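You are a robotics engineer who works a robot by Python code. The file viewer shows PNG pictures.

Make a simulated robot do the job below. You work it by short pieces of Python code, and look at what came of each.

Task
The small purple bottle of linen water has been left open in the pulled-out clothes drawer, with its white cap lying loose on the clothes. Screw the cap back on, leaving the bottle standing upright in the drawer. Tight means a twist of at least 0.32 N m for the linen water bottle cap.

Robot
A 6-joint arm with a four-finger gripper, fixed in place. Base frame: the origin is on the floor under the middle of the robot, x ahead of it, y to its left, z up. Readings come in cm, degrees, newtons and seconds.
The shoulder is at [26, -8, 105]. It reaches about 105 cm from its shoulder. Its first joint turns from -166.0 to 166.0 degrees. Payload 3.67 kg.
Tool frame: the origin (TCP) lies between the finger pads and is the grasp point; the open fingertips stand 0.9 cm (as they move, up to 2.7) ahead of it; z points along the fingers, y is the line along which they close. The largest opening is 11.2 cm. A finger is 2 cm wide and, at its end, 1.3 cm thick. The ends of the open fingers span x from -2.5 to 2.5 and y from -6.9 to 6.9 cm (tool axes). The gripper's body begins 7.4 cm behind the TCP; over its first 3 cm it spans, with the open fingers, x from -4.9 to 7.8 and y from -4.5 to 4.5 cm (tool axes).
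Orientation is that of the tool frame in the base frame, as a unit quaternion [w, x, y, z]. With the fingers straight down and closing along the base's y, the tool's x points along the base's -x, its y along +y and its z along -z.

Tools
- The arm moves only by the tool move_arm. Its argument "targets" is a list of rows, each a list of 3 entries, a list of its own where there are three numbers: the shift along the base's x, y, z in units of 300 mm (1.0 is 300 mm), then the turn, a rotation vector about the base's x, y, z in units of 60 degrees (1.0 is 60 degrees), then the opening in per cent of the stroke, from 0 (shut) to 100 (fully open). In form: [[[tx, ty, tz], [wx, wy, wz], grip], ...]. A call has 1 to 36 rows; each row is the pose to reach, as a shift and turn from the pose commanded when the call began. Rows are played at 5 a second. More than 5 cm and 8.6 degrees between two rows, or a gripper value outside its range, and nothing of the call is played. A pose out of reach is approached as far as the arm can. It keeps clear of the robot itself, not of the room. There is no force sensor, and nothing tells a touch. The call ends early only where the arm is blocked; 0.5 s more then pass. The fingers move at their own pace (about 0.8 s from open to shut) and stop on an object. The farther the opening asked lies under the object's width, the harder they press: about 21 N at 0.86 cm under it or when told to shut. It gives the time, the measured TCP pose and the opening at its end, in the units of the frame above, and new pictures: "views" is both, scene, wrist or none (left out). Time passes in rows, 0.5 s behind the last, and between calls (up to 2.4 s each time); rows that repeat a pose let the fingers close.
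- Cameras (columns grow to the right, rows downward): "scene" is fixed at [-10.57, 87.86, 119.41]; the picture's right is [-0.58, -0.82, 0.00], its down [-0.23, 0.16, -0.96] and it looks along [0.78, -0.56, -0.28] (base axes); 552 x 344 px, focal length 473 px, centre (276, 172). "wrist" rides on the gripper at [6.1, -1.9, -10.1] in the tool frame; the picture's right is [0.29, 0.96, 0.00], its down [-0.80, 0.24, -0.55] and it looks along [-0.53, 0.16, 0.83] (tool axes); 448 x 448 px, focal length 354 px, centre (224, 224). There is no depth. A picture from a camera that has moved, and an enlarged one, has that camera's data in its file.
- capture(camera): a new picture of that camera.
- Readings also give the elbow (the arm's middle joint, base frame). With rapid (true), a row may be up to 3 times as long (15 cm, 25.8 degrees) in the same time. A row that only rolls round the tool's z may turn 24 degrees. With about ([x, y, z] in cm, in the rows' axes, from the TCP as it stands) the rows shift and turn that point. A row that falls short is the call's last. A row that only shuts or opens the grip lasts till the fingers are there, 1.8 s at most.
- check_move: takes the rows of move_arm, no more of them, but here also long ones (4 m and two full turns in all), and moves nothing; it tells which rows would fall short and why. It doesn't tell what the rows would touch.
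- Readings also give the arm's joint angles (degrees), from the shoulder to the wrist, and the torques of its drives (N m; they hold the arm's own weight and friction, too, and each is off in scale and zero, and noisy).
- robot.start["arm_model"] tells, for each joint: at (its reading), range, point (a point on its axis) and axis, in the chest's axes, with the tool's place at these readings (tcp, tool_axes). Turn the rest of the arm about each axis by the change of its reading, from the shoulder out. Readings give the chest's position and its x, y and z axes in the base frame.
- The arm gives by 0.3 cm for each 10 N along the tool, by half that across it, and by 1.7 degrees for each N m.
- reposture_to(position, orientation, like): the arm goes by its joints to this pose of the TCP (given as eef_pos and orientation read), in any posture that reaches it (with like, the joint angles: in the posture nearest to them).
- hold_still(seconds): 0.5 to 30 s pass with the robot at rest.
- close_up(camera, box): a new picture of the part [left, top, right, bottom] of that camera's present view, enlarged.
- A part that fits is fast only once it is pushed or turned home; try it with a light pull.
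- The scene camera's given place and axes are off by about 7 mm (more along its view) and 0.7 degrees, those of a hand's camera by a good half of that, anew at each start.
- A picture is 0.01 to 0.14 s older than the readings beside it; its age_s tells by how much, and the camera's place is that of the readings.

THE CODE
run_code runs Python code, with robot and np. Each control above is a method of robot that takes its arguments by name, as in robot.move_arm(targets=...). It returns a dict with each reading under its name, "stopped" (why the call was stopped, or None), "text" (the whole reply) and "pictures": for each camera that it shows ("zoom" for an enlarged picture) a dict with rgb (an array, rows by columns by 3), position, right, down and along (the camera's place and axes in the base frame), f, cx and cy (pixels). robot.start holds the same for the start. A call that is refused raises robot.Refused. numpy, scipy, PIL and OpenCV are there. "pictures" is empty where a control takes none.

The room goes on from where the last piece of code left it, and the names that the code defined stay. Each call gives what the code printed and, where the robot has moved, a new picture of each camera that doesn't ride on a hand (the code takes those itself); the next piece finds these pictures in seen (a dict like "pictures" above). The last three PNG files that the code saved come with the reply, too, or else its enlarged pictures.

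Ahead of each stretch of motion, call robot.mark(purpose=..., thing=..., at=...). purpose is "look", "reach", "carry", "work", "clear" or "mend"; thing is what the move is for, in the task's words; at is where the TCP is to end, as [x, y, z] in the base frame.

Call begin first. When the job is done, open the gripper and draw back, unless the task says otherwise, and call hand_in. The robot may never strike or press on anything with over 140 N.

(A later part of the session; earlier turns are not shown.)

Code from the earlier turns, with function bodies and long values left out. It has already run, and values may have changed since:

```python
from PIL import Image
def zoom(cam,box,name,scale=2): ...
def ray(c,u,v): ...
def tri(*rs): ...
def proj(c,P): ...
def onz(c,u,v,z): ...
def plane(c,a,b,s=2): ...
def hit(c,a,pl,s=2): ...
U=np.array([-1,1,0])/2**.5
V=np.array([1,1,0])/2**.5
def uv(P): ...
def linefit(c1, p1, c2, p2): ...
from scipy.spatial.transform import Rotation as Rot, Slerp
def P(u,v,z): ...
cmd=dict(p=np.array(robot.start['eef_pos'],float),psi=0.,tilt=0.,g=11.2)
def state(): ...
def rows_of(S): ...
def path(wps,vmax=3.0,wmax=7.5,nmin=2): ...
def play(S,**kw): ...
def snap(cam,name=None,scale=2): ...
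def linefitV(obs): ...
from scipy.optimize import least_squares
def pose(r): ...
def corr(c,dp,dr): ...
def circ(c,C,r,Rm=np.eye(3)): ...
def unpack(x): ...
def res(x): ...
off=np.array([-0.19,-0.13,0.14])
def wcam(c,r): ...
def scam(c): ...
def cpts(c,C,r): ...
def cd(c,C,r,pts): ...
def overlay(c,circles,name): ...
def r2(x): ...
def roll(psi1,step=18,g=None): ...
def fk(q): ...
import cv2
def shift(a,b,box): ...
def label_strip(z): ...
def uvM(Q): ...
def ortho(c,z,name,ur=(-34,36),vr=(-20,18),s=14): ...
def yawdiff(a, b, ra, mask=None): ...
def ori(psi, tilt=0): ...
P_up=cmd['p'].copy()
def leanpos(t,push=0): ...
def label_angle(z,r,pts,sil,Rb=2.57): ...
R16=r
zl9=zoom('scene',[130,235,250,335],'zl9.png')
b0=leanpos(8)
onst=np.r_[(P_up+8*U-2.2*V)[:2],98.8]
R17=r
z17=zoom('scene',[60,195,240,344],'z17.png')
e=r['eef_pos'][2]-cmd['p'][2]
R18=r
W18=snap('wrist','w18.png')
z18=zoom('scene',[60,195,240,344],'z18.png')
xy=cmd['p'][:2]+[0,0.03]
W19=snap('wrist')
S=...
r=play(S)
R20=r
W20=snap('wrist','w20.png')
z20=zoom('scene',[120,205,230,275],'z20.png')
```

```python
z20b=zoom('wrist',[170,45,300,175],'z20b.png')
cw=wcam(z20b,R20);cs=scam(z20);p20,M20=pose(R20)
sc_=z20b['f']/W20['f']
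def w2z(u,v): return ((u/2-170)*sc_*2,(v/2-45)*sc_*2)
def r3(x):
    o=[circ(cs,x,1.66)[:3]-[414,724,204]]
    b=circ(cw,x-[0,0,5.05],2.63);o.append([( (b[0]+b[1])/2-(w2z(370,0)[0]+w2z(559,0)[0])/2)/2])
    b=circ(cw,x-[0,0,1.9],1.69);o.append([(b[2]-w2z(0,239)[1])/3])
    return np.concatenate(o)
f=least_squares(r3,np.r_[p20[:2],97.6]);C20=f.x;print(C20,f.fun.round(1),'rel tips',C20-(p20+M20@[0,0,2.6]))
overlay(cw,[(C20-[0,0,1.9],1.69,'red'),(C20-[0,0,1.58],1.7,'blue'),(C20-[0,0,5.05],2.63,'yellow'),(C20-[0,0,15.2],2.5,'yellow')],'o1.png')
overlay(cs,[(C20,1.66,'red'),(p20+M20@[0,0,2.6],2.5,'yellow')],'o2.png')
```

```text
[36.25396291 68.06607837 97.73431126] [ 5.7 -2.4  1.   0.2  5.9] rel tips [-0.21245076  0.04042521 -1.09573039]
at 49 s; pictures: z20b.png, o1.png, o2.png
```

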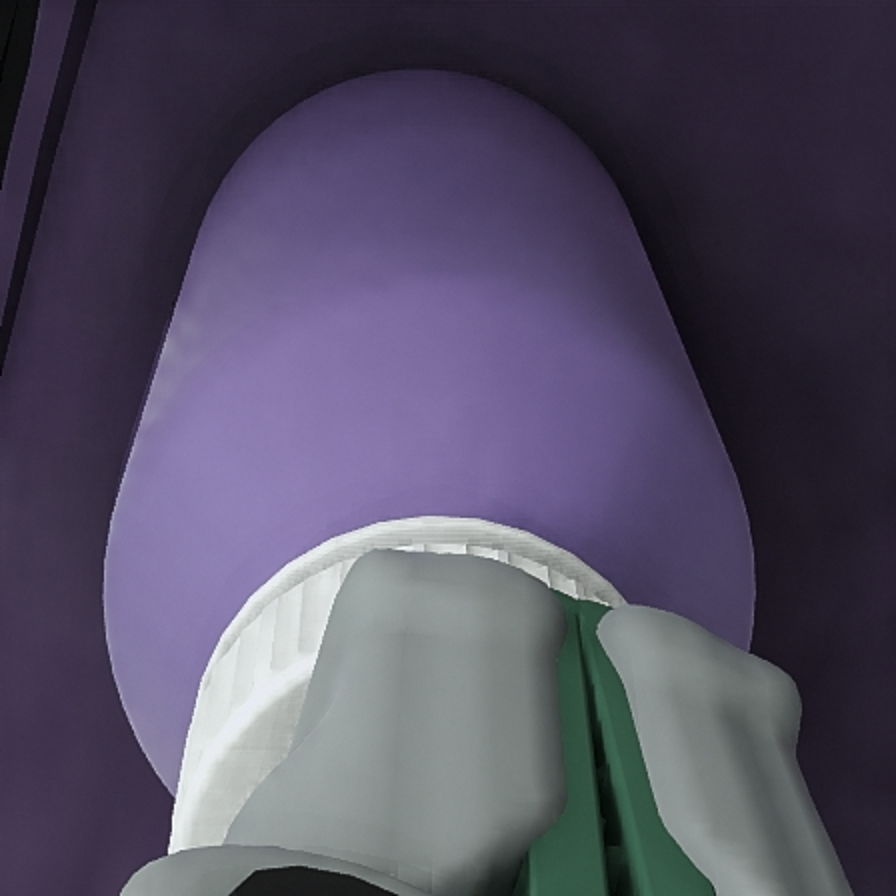

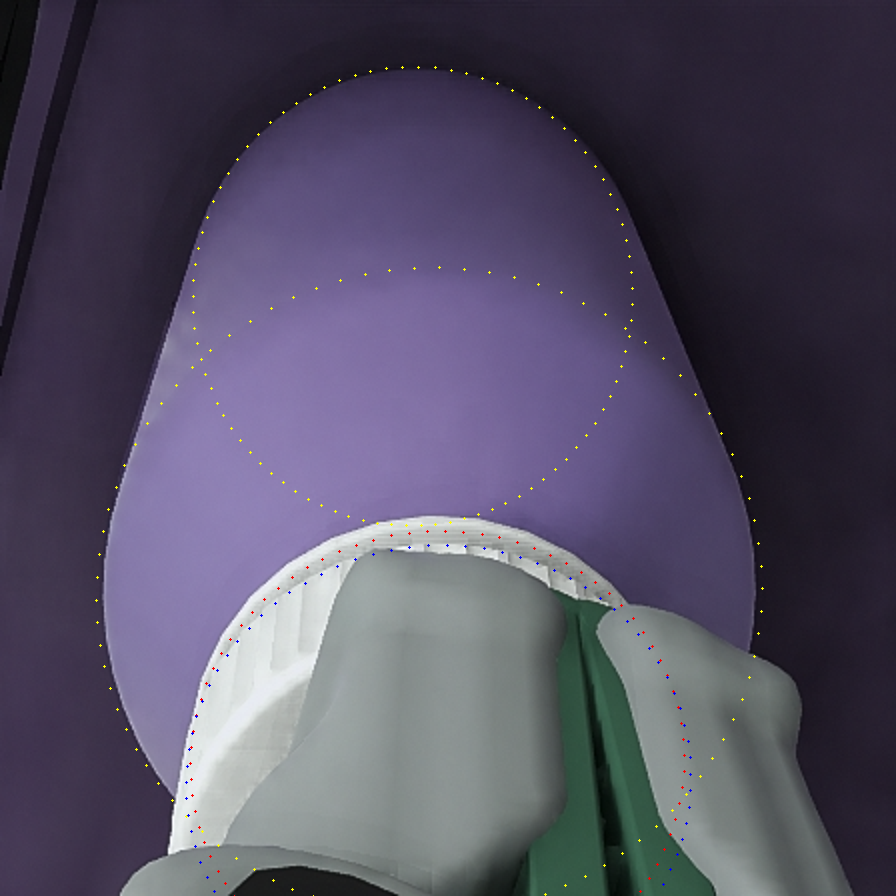

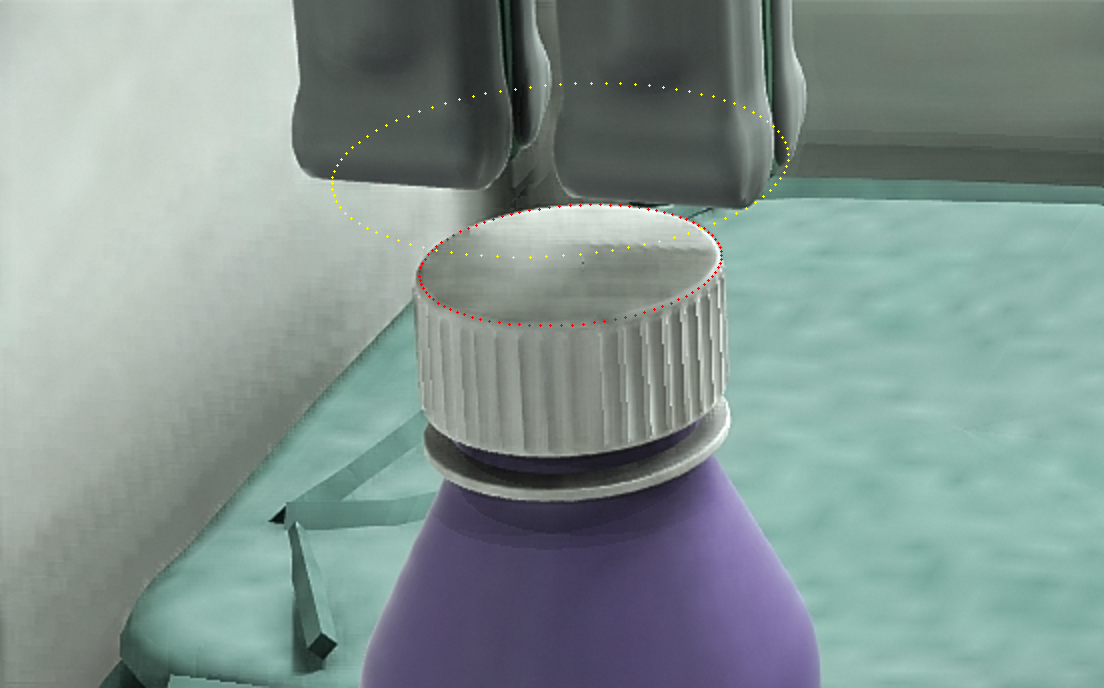

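```python
robot.mark(purpose='work',thing='white cap',at=[36.3,67.95,100.05])
xy1=cmd['p'][:2]+[-0.26,-0.1];xy2=cmd['p'][:2]+[-0.2,-0.24]
S=[np.r_[xy1,100.8,45,0,0],np.r_[xy1,100.3,45,0,0]]+[np.r_[xy1+(xy2-xy1)*k,z,45,0,0] for k,z in [(.2,99.8),(.45,99.2),(.7,98.7),(.9,98.3),(1,98.05)]]
r=play(S);R21=r
W21=snap('wrist','w21.png')
z21=zoom('scene',[60,195,240,344],'z21.png')
z21a=zoom('scene',[120,205,230,275],'z21a.png')
```

```text
t 50.3 stopped None pos [36.45, 67.82, 100.07] uv [  7.6   -2.82 100.07] err [-0.17 -0.14  2.02] rot err [ 0.93  0.14 -0.23] w 0.0
 q [-87.3, 58.0, 0.0, 38.4, 0.2, 82.8, 42.5] tau [1.57, -5.38, 0.31, 4.91, 1.15, -0.1, 0.11]
at 50 s; pictures: scene, w21.png, z21.png, z21a.png
```

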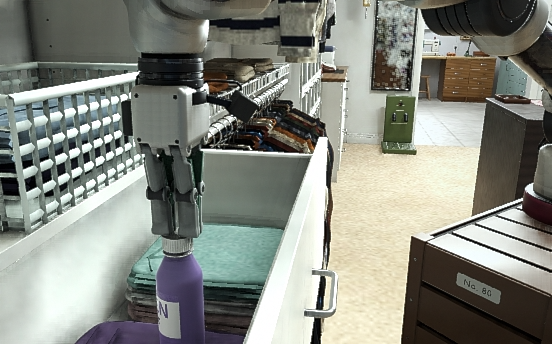

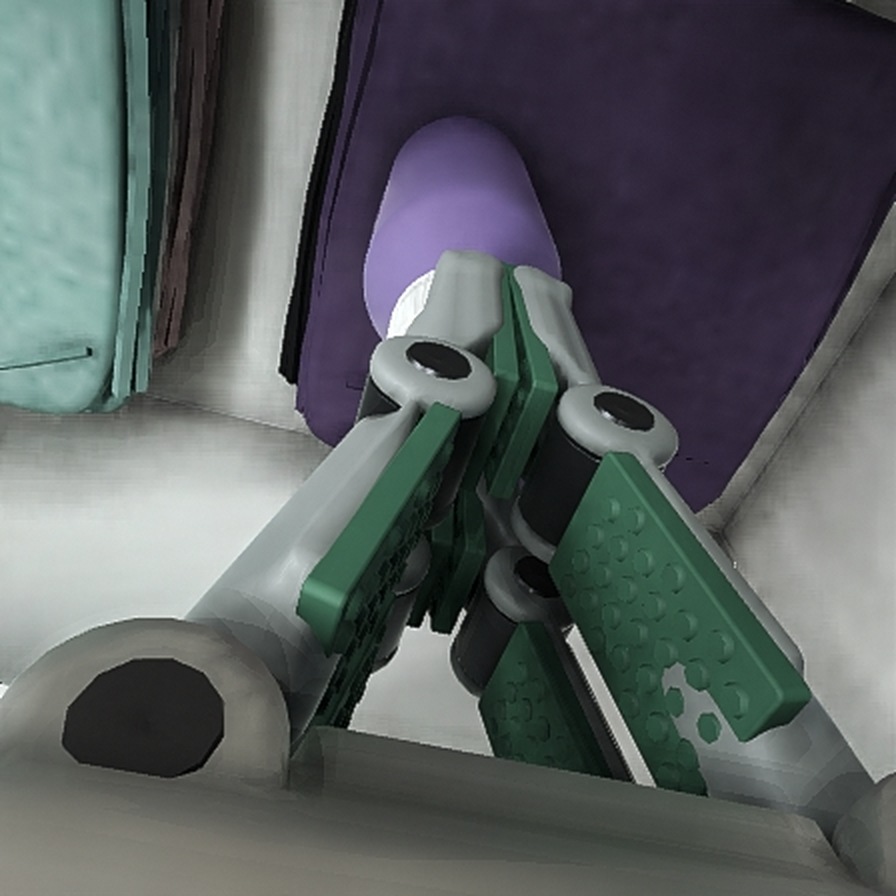

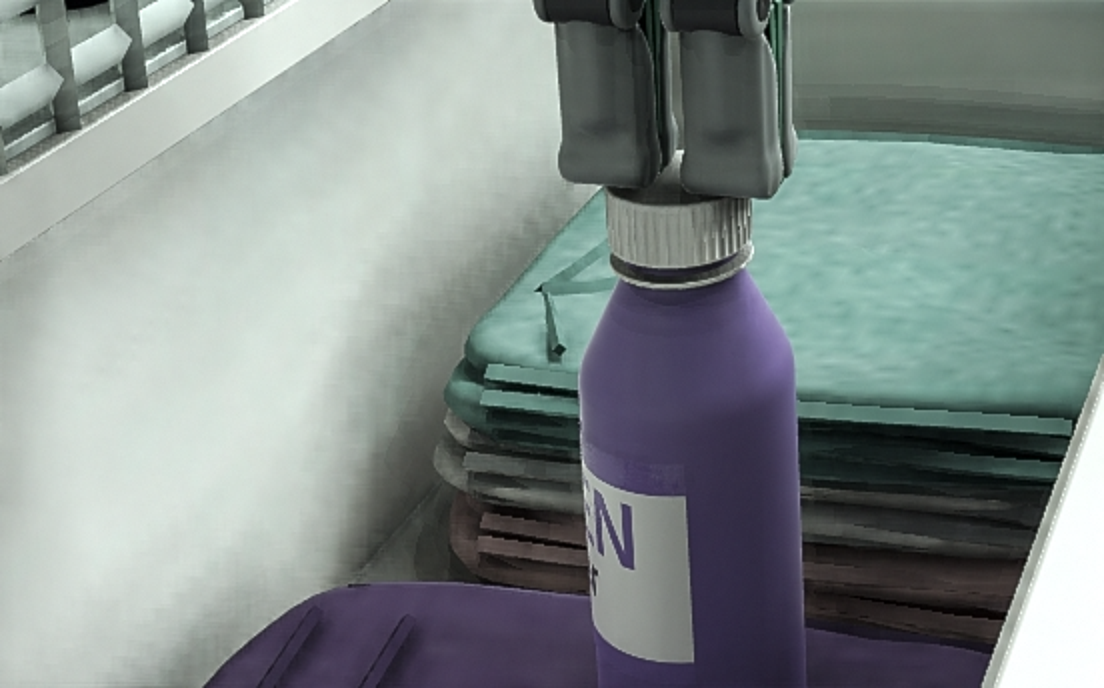

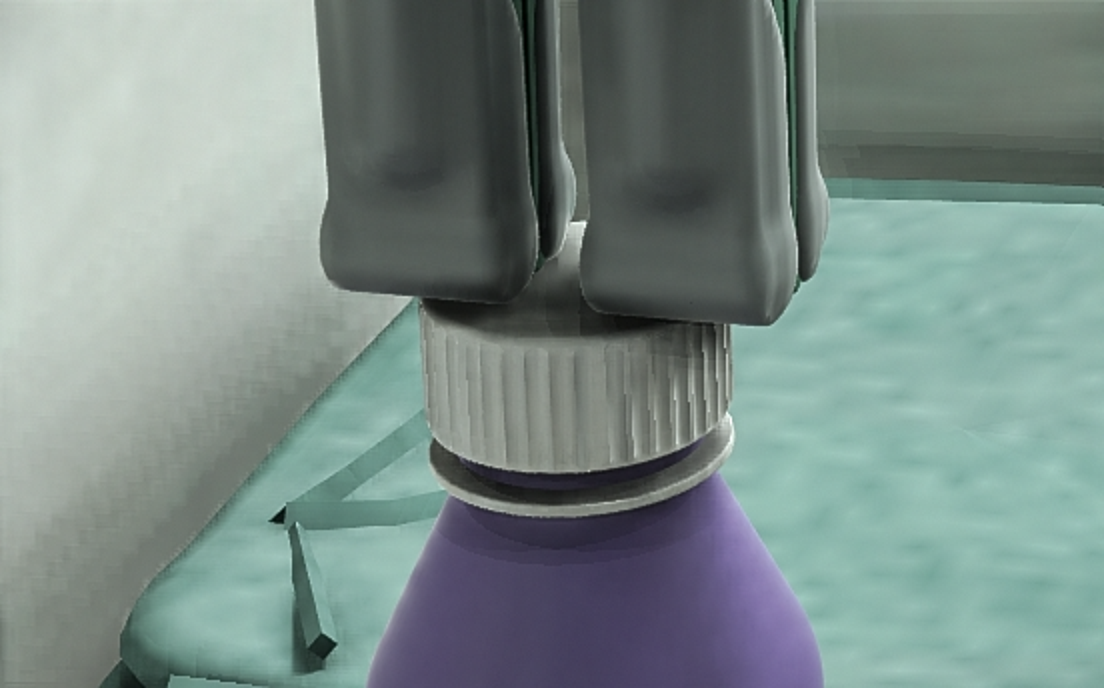

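```python
robot.mark(purpose='work',thing='white cap',at=[36.45,67.82,100.05])
pp=cmd['p'].copy()
r=play([np.r_[pp,a,0,0] for a in (44,41,37,33,30,29,29)]);R22=r
W22=snap('wrist','w22.png')
z22=zoom('scene',[60,195,240,344],'z22.png')
z22a=zoom('scene',[120,205,230,275],'z22a.png')
```

```text
t 51.8 stopped None pos [36.43, 67.8, 100.06] uv [  7.6   -2.85 100.06] err [-0.19 -0.16  2.01] rot err [ 0.75 -0.16  0.43] w 0.0
 q [-87.5, 57.9, 0.0, 38.6, -0.3, 82.7, 58.0] tau [0.57, -6.73, 0.6, 3.89, 1.21, -0.16, 0.31]
at 52 s; pictures: scene, w22.png, z22.png, z22a.png
```

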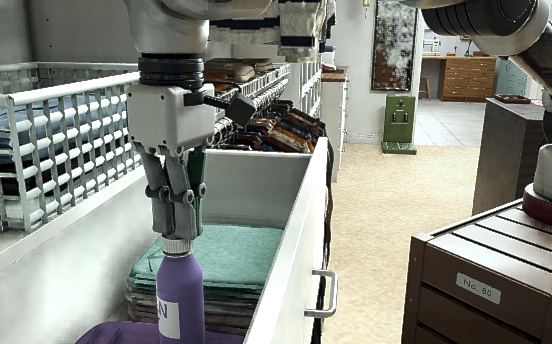

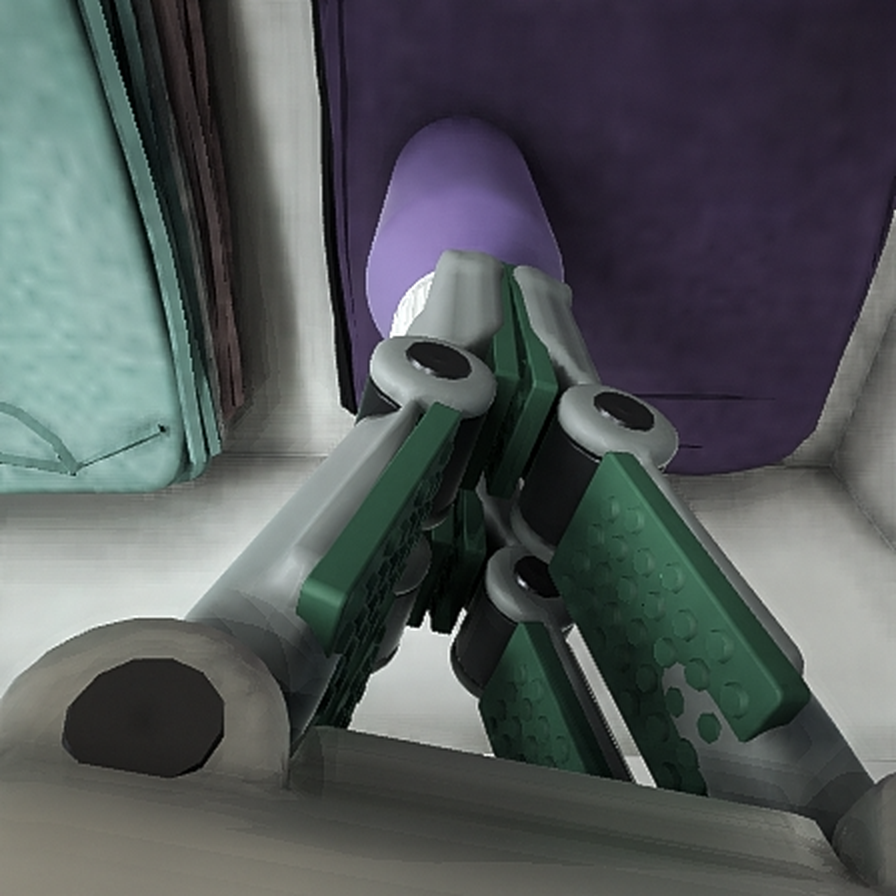

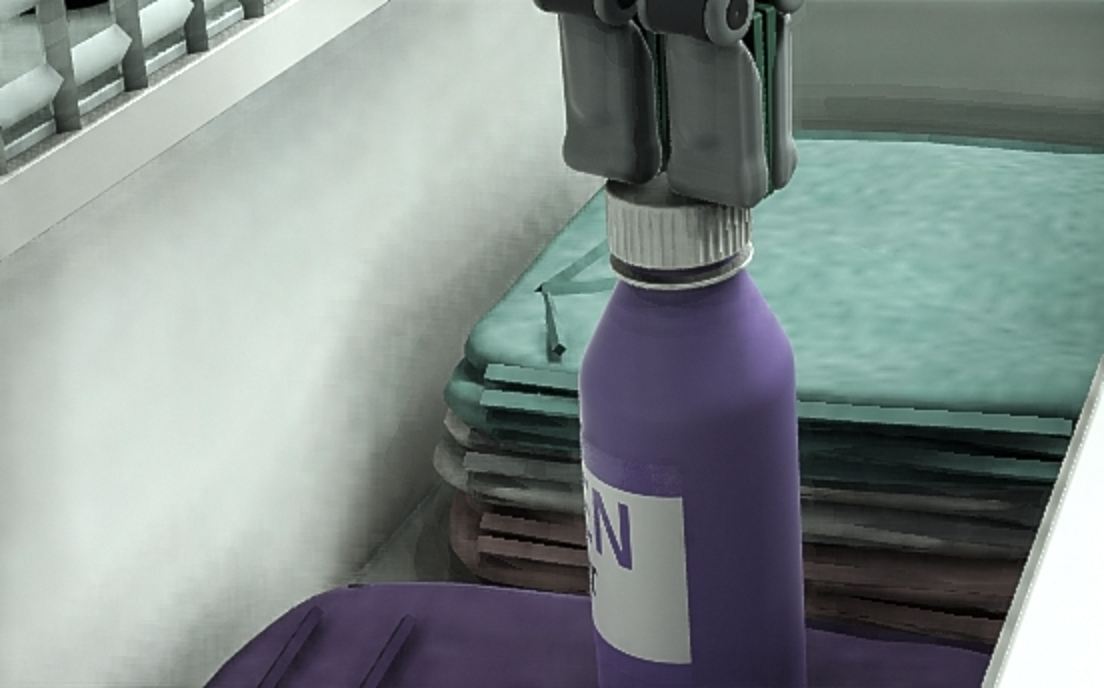

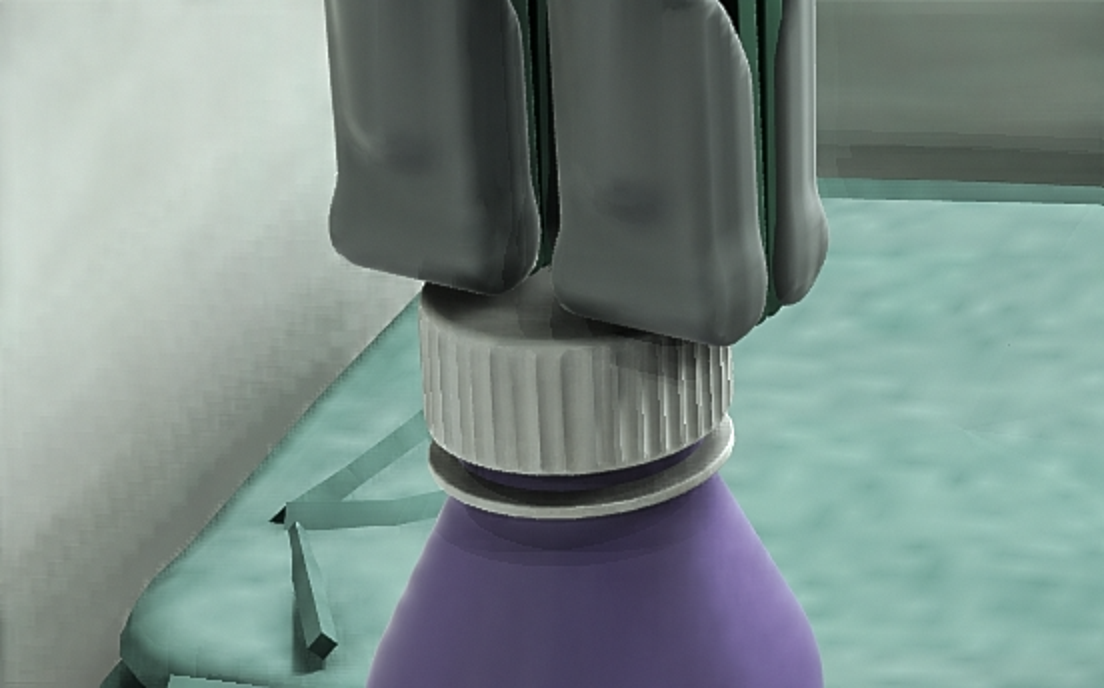

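```python
RB_=[185,120,235,175]
ra=robot.close_up(camera='wrist',box=RB_)['pictures']['zoom']
r=play([np.r_[pp,a,0,0] for a in (27,23,18,13,10,8.5,8.5)]);R23=r
W23=snap('wrist')
rb=robot.close_up(camera='wrist',box=RB_)['pictures']['zoom']
z23=zoom('scene',[60,195,240,344],'z23.png')
z23a=zoom('scene',[120,205,230,275],'z23a.png')
up=lambda W:np.array(Image.fromarray(W['rgb'][120:175,183:238]).resize((448,448),Image.BICUBIC))
Image.fromarray(np.vstack([np.hstack([up(W21),up(W22)]),np.hstack([ra['rgb'],rb['rgb']])])).save('ab.png')
```

```text
t 53.3 stopped None pos [36.52, 67.8, 100.06] uv [  7.53  -2.79 100.06] err [-0.1  -0.16  2.01] rot err [0.8  0.06 0.68] w 0.0
 q [-87.3, 57.6, 0.0, 39.2, 0.0, 82.2, 78.2] tau [1.25, -6.62, 0.41, 3.68, 1.21, -0.12, 0.31]
at 53 s; pictures: scene, z23.png, z23a.png, ab.png
```

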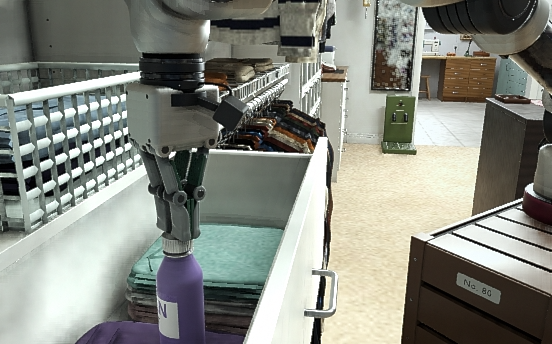

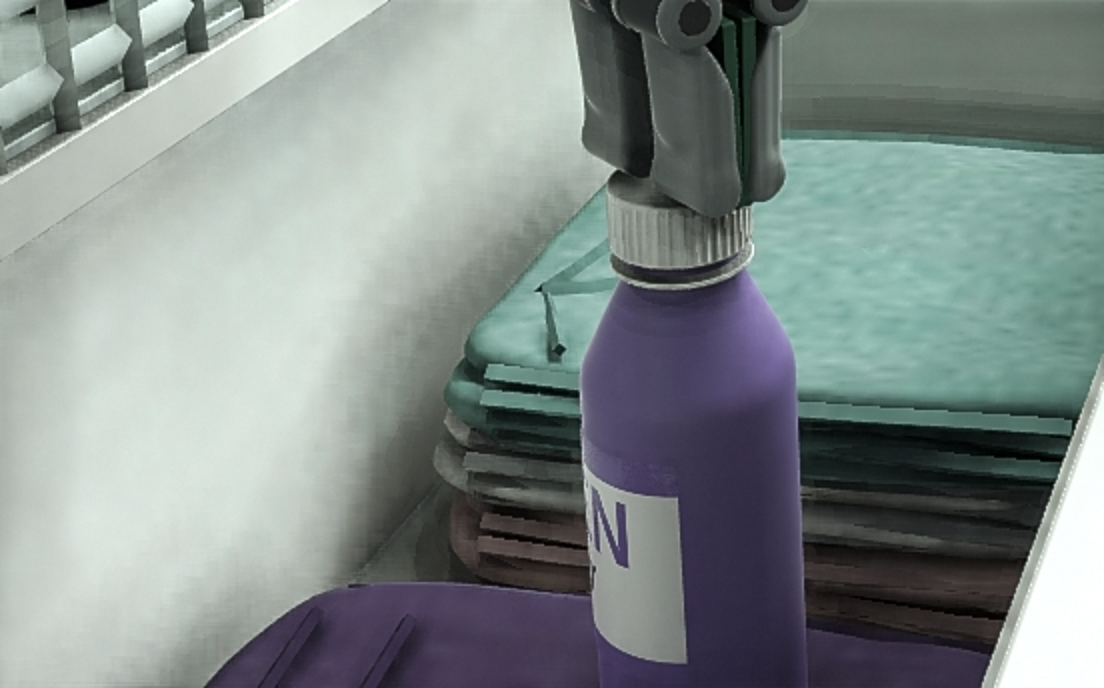

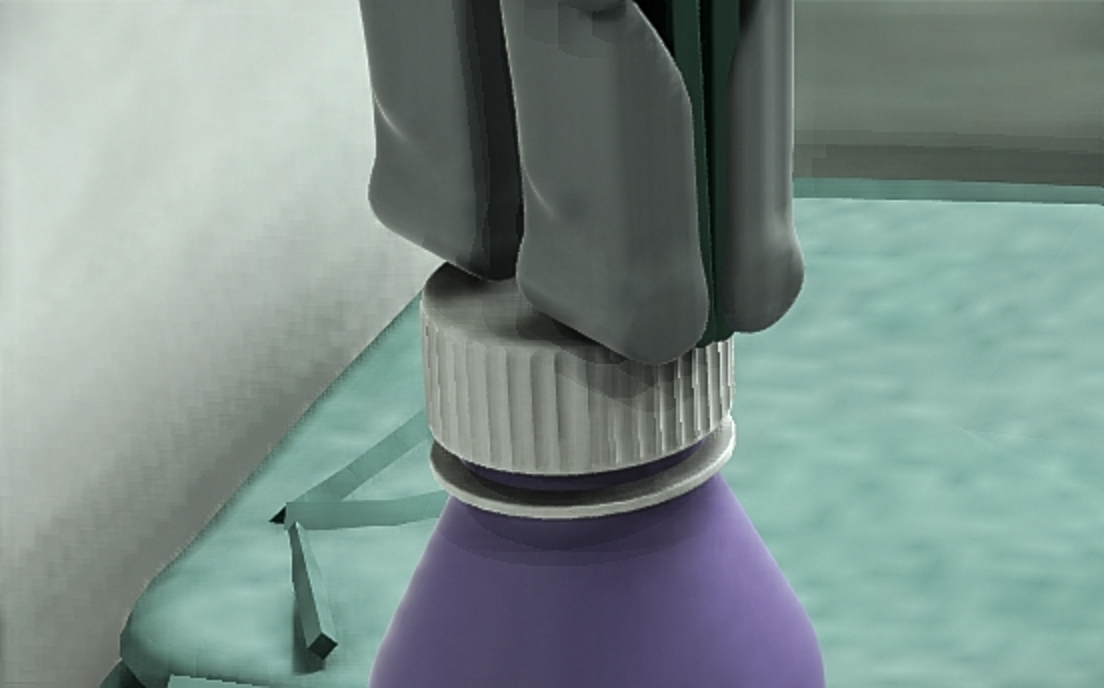

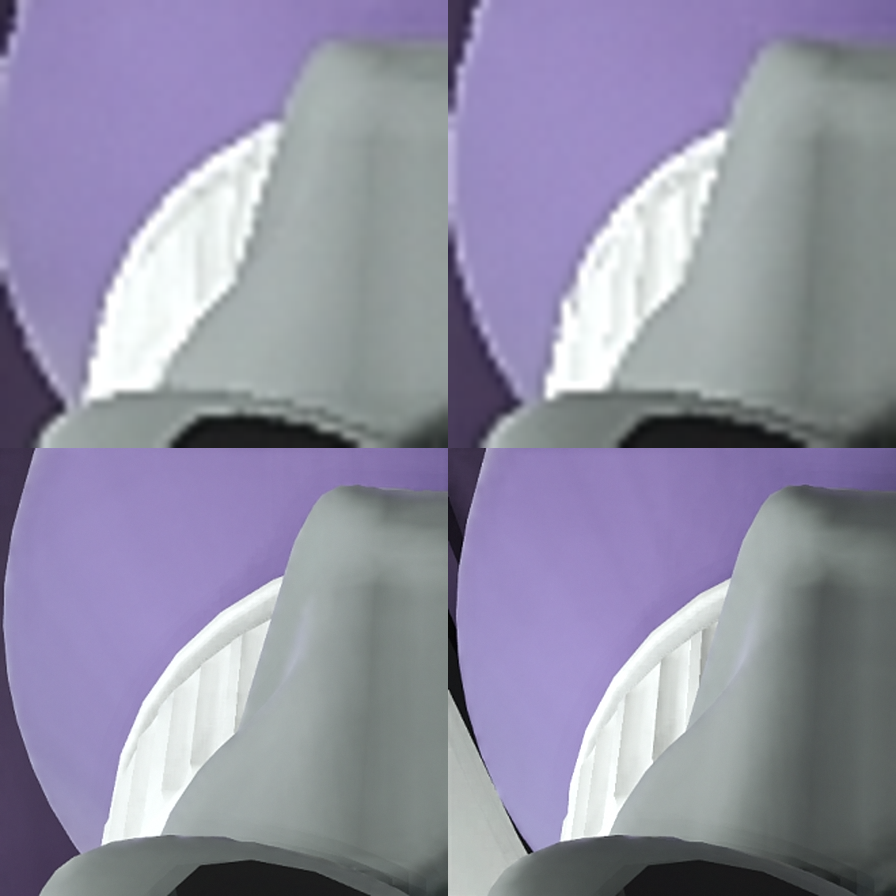

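```python
prev=W23
for i in range(2):
    h=robot.hold_still(seconds=0.5);Wn=snap('wrist')
    print(h['time_s'],(Rot.from_matrix(pose(h)[1])*ori(cmd['psi']).inv()).as_rotvec(degrees=True).round(2),h['joint angles'],h['joint torques'],yawdiff(prev,Wn,h));prev=Wn
W24=Wn;R24=h
def ribs(z,r_,C=None):
    g=z['rgb'].astype(float).mean(2);return g
fig=[np.array(Image.fromarray(z['rgb'][120:270,190:380]).resize((760,600),Image.BICUBIC)) for z in (z21a,z22a,z23a)]
Image.fromarray(np.vstack([f_[200:520] for f_ in fig])).save('ab.png')
print('label',shift(z21,z22,(325,240,360,335)),shift(z22,z23,(325,240,360,335)),'outline',shift(z21,z22,(385,190,415,280)),shift(z22,z23,(385,190,415,280)))
```

```text
53.8 [0.8  0.06 0.45] [-87.3, 57.6, 0.0, 39.2, 0.1, 82.2, 78.5] [1.13, -6.62, 0.62, 3.78, 1.12, -0.12, 0.26] (array([ 0.03,  0.03, -0.27, -0.02, -0.  , -0.  ]), 138, np.float64(0.1))
54.3 [ 0.81 -0.05  0.1 ] [-87.3, 57.6, 0.0, 39.2, 0.1, 82.2, 78.6] [1.1, -6.27, 0.36, 3.79, 1.11, -0.09, 0.17] (array([ 0.01,  0.05, -0.16,  0.02,  0.  ,  0.02]), 123, np.float64(0.07))
label [-1.65  0.13  1.  ] [-2.09 -0.2   1.  ] outline [ 0.07 -0.03  1.  ] [ 0.33 -0.02  1.  ]
at 54 s; pictures: scene, ab.png
```

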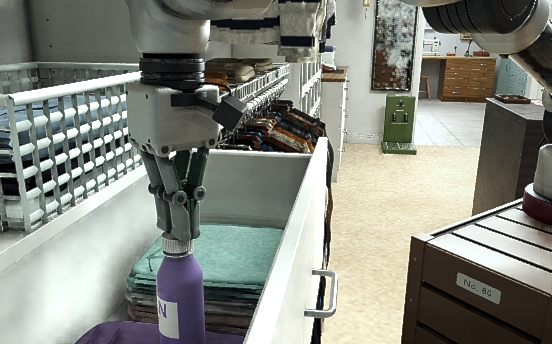

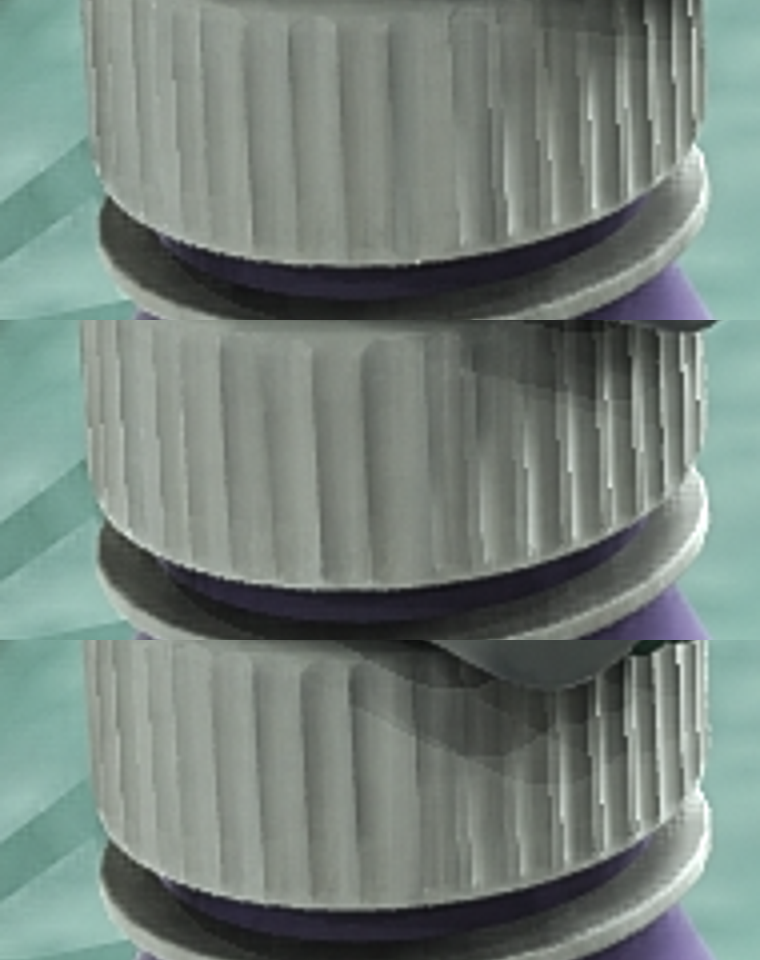

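```python
robot.mark(purpose='work',thing='white cap',at=[36.5,67.8,100.0])
ZB=[150,228,205,262]
za0=robot.close_up(camera='scene',box=ZB)['pictures']['zoom'];zb0=robot.close_up(camera='scene',box=[60,195,240,344])['pictures']['zoom']
pq=pp+[-0.03,-0.03,-0.78]
S=[np.r_[(pp+pq)/2,8.5,0,0],np.r_[pq,8.5,0,0]]+[np.r_[pq,a,0,0] for a in (7,4.5,2,0.5,0.5)]
r=play(S);R25=r
W25=snap('wrist')
za1=robot.close_up(camera='scene',box=ZB)['pictures']['zoom'];zb1=robot.close_up(camera='scene',box=[60,195,240,344])['pictures']['zoom']
Image.fromarray(np.vstack([za0['rgb'],za1['rgb']])).resize((1104,1376),Image.BICUBIC).save('ab.png')
print('label',shift(zb0,zb1,(325,240,360,335)),'outline',shift(zb0,zb1,(385,190,415,280)),'ribs',shift(za0,za1,(215,190,300,235)),'ring',shift(za0,za1,(150,245,380,290)))
```

```text
t 55.8 stopped None pos [36.49, 67.76, 100.03] uv [  7.53  -2.84 100.03] err [-0.1  -0.17  2.76] rot err [1.03 0.   0.88] w 0.0
 q [-87.3, 57.6, 0.0, 39.3, 0.1, 82.1, 85.9] tau [1.04, 2.47, 0.44, 12.83, 2.25, 0.07, 0.39]
label [-0.99  0.12  1.  ] outline [0.56 0.09 0.99] ribs [-12.     0.4    0.96] ring [3.23 1.05 0.99]
at 56 s; pictures: scene, ab.png
```

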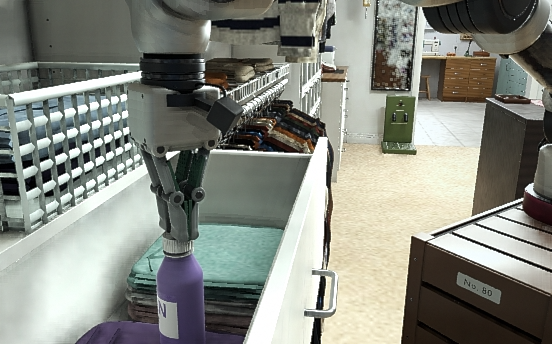

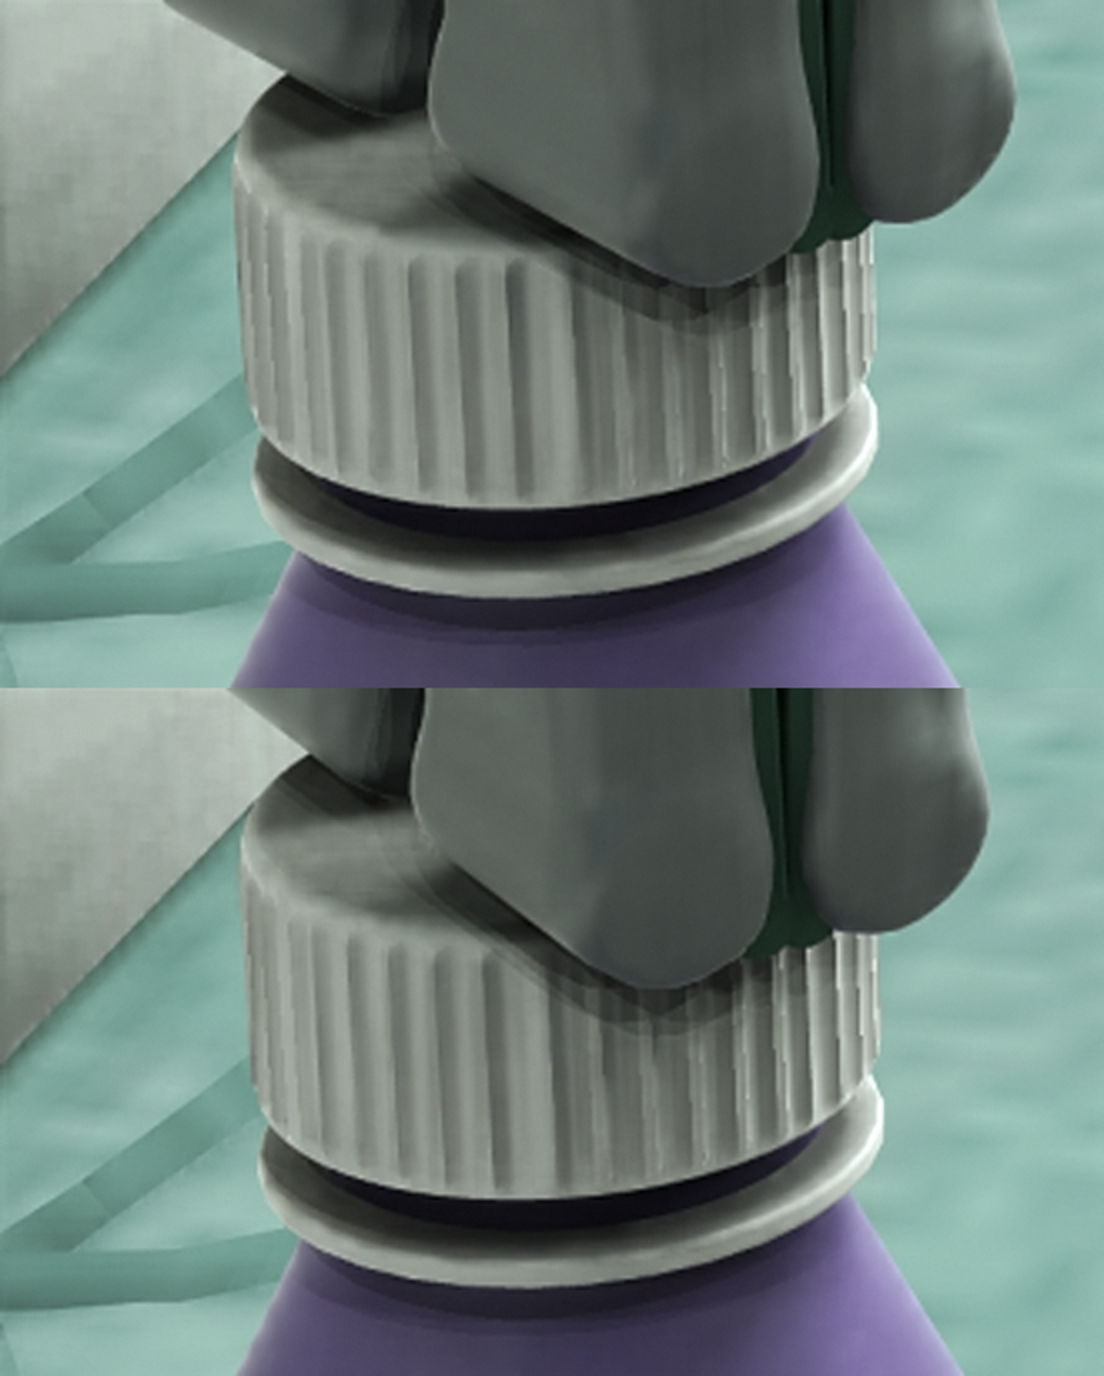

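```python
r=play([np.r_[pq,a,0,0] for a in (-1.5,-4.5,-7,-7.5)]);R26=r
W26=snap('wrist')
za2=robot.close_up(camera='scene',box=ZB)['pictures']['zoom'];zb2=robot.close_up(camera='scene',box=[60,195,240,344])['pictures']['zoom']
Image.fromarray(np.vstack([za1['rgb'],za2['rgb']])).resize((1104,1376),Image.BICUBIC).save('ab.png')
print('label',shift(zb1,zb2,(325,240,360,335)),'outline',shift(zb1,zb2,(385,190,415,280)),'ribs',shift(za1,za2,(215,190,300,235)),'ring',shift(za1,za2,(150,245,380,290)))
```

```text
t 56.9 stopped None pos [36.49, 67.77, 100.03] uv [  7.53  -2.83 100.03] err [-0.1  -0.16  2.76] rot err [ 0.91 -0.17  0.62] w 0.0
 q [-87.4, 57.8, 0.0, 39.0, -0.2, 82.4, 94.2] tau [1.64, 2.21, 0.72, 12.6, 2.15, -0.03, 0.31]
label [-1.6  -0.26  1.  ] outline [ 0.02 -0.05  1.  ] ribs [-6.04  1.41  0.98] ring [-1.17  0.06  1.  ]
at 57 s; pictures: scene, ab.png
```

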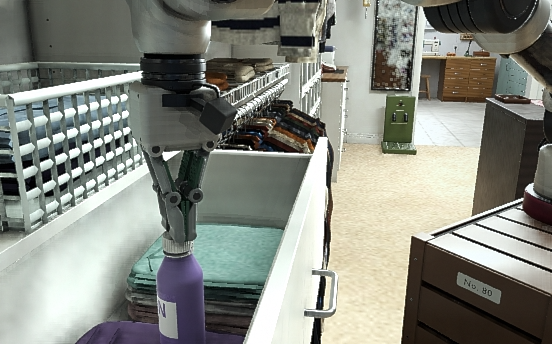

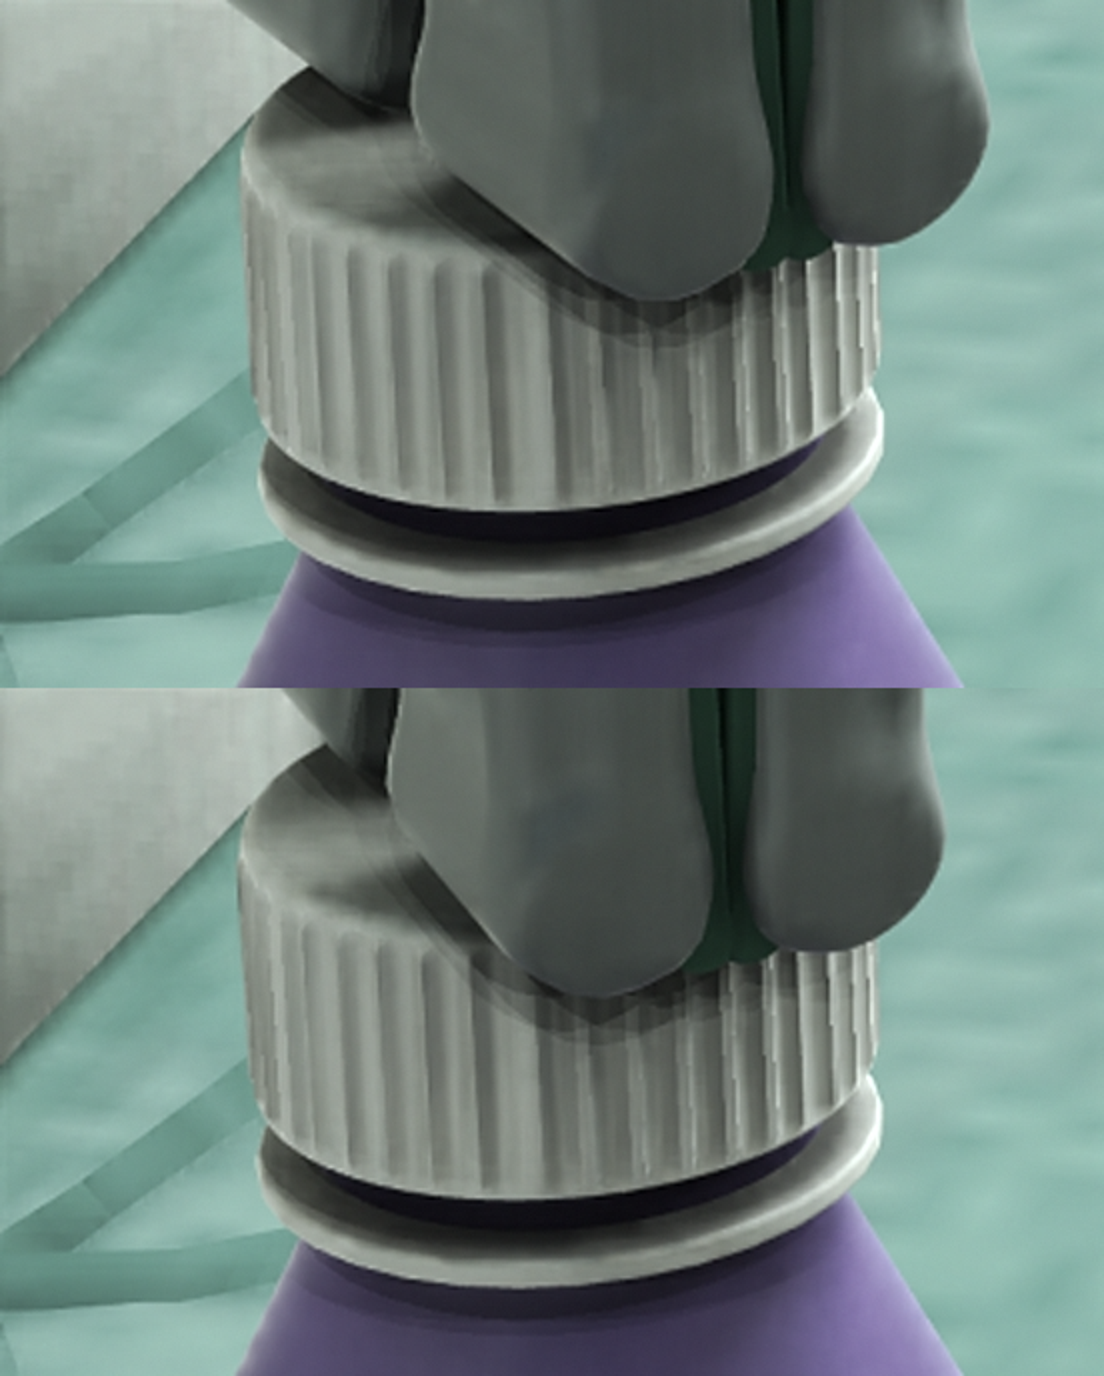

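```python
robot.mark(purpose='clear',thing='white cap',at=[36.45,67.85,100.9])
xy=pq[:2]
S=[np.r_[xy+k*np.array([0.0,0.12]),z,-7.5,0,0] for k,z in [(.2,97.9),(.5,98.9),(.8,99.8),(1,100.5),(1,100.75)]]
r=play(S);R27=r
W27=snap('wrist','w27.png')
def yaw2(a,b,ra):
    # same as yawdiff, each stack's top at its own height, green stack only or both
    c=wcam(a,ra);f=lambda im:cv2.cvtColor(im['rgb'],cv2.COLOR_RGB2GRAY)
    cl=cv2.createCLAHE(3,(4,4));A=cv2.GaussianBlur(cl.apply(f(a)),(0,0),1);B=cv2.GaussianBlur(cl.apply(f(b)),(0,0),1)
    m=np.zeros_like(A);m[8:200,8:170]=1;m[200:290,8:110]=1;m[8:150,300:440]=1;m[150:260,350:440]=1
    p0=cv2.goodFeaturesToTrack(A,300,0.02,6,mask=m);p1,st,_=cv2.calcOpticalFlowPyrLK(A,B,p0,None,winSize=(21,21),maxLevel=3)
    p0=p0[st==1];p1=p1[st==1];X=[]
    for u,v in p0:
        q=onz(c,u+.5,v+.5,85)
        if uvM(q)[0]>-2.6:
            q=onz(c,u+.5,v+.5,81.9)
            if uvM(q)[0]<3 or abs(uvM(q)[1])>11.5: q=onz(c,u+.5,v+.5,78.5)
        X.append(q)
    X=np.array(X);T=pose(ra)[0]
    def rs(x):
        Rm=Rot.from_rotvec(x[:3],degrees=True).as_matrix()
        return np.r_[(proj(c,(X-T-x[3:])@Rm+T)-.5-p1).ravel(),x[:2]/2,x[3:]/2]
    s=least_squares(rs,np.zeros(6),loss='cauchy',f_scale=.3);return s.x.round(2),len(p0),np.median(abs(s.fun)).round(2)
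print('spring',yawdiff(W26,W27,R26),yaw2(W26,W27,R26))
z27=zoom('scene',[120,205,230,275],'z27.png')
```

```text
t 58.3 stopped None pos [36.4, 67.86, 100.9] uv [  7.66  -2.83 100.9 ] err [-0.19 -0.19  0.15] rot err [-0.01 -0.11  0.16] w 0.0
 q [-87.4, 58.3, 0.0, 36.3, -0.1, 85.3, 94.8] tau [0.78, -26.48, 0.91, -16.87, -0.81, -0.14, 0.11]
spring (array([-1.3 ,  0.16, -0.59, -0.02,  0.2 ,  0.76]), 113, np.float64(0.19)) (array([-0.98,  0.06, -0.6 , -0.04,  0.11,  0.8 ]), 185, np.float64(0.25))
at 58 s; pictures: scene, w27.png, z27.png
```

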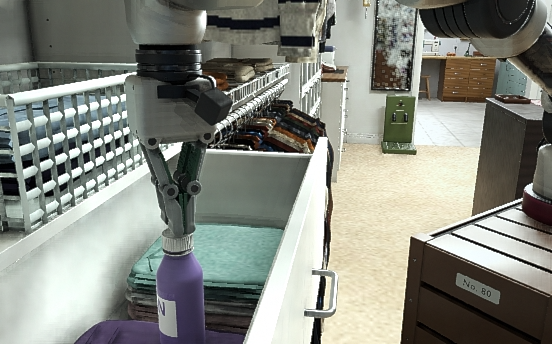

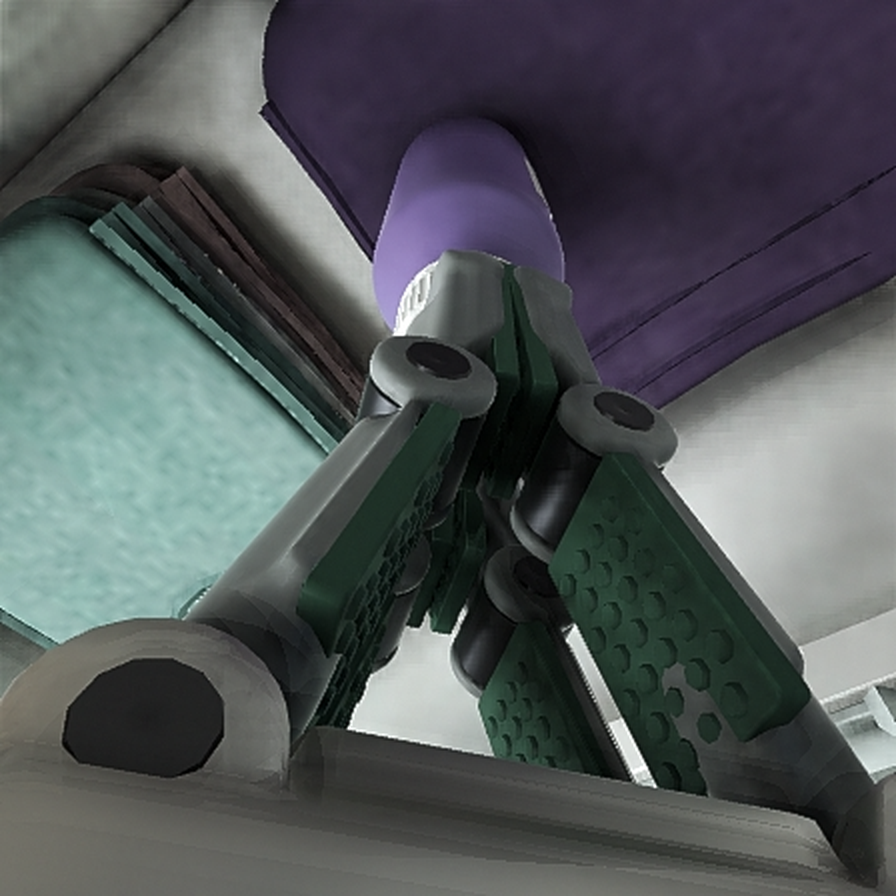

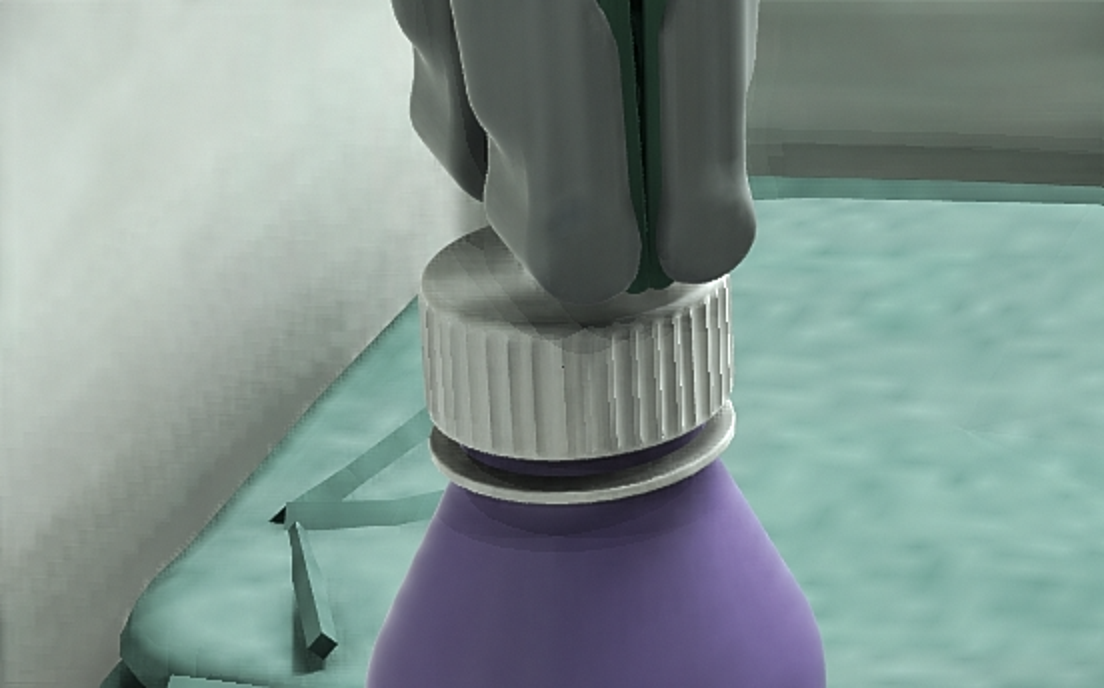

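```python
cw=wcam(W27,R27);cs=scam(z27);p27,M27=pose(R27)
z27b=zoom('wrist',[170,45,300,175],'z27b.png')
cwz=wcam(z27b,R27)
def r4(x):
    o=[(circ(cs,x,1.7)[:2]-[420,733])/2,[(circ(cs,x-[0,0,1.58],1.7)[3]-461)/2]]
    b=circ(cw,x-[0,0,5.05],2.6);o.append([(b[0]+b[1])/2-469.5])
    o.append([(x[2]-C20[2])/.05])
    return np.concatenate(o)
f=least_squares(r4,C20);C27=f.x;print(C27,f.fun.round(1),'rel tips',C27-(p27+M27@[0,0,2.6]))
overlay(cwz,[(C27-[0,0,1.9],1.69,'red'),(C27-[0,0,5.05],2.6,'yellow'),(C27-[0,0,15.2],2.5,'yellow')],'o1.png')
overlay(cs,[(C27,1.66,'red'),(p27+M27@[2.5,0,2.75],.05,'yellow'),(p27+M27@[-2.5,0,2.75],.05,'yellow')],'o2.png')
```

```text
[36.19705509 68.0195007  97.72953205] [ 1.  -0.9 -0.1  0.2 -0.1] rel tips [-0.20813398  0.15983347 -0.57047315]
at 58 s; pictures: z27b.png, o1.png, o2.png
```

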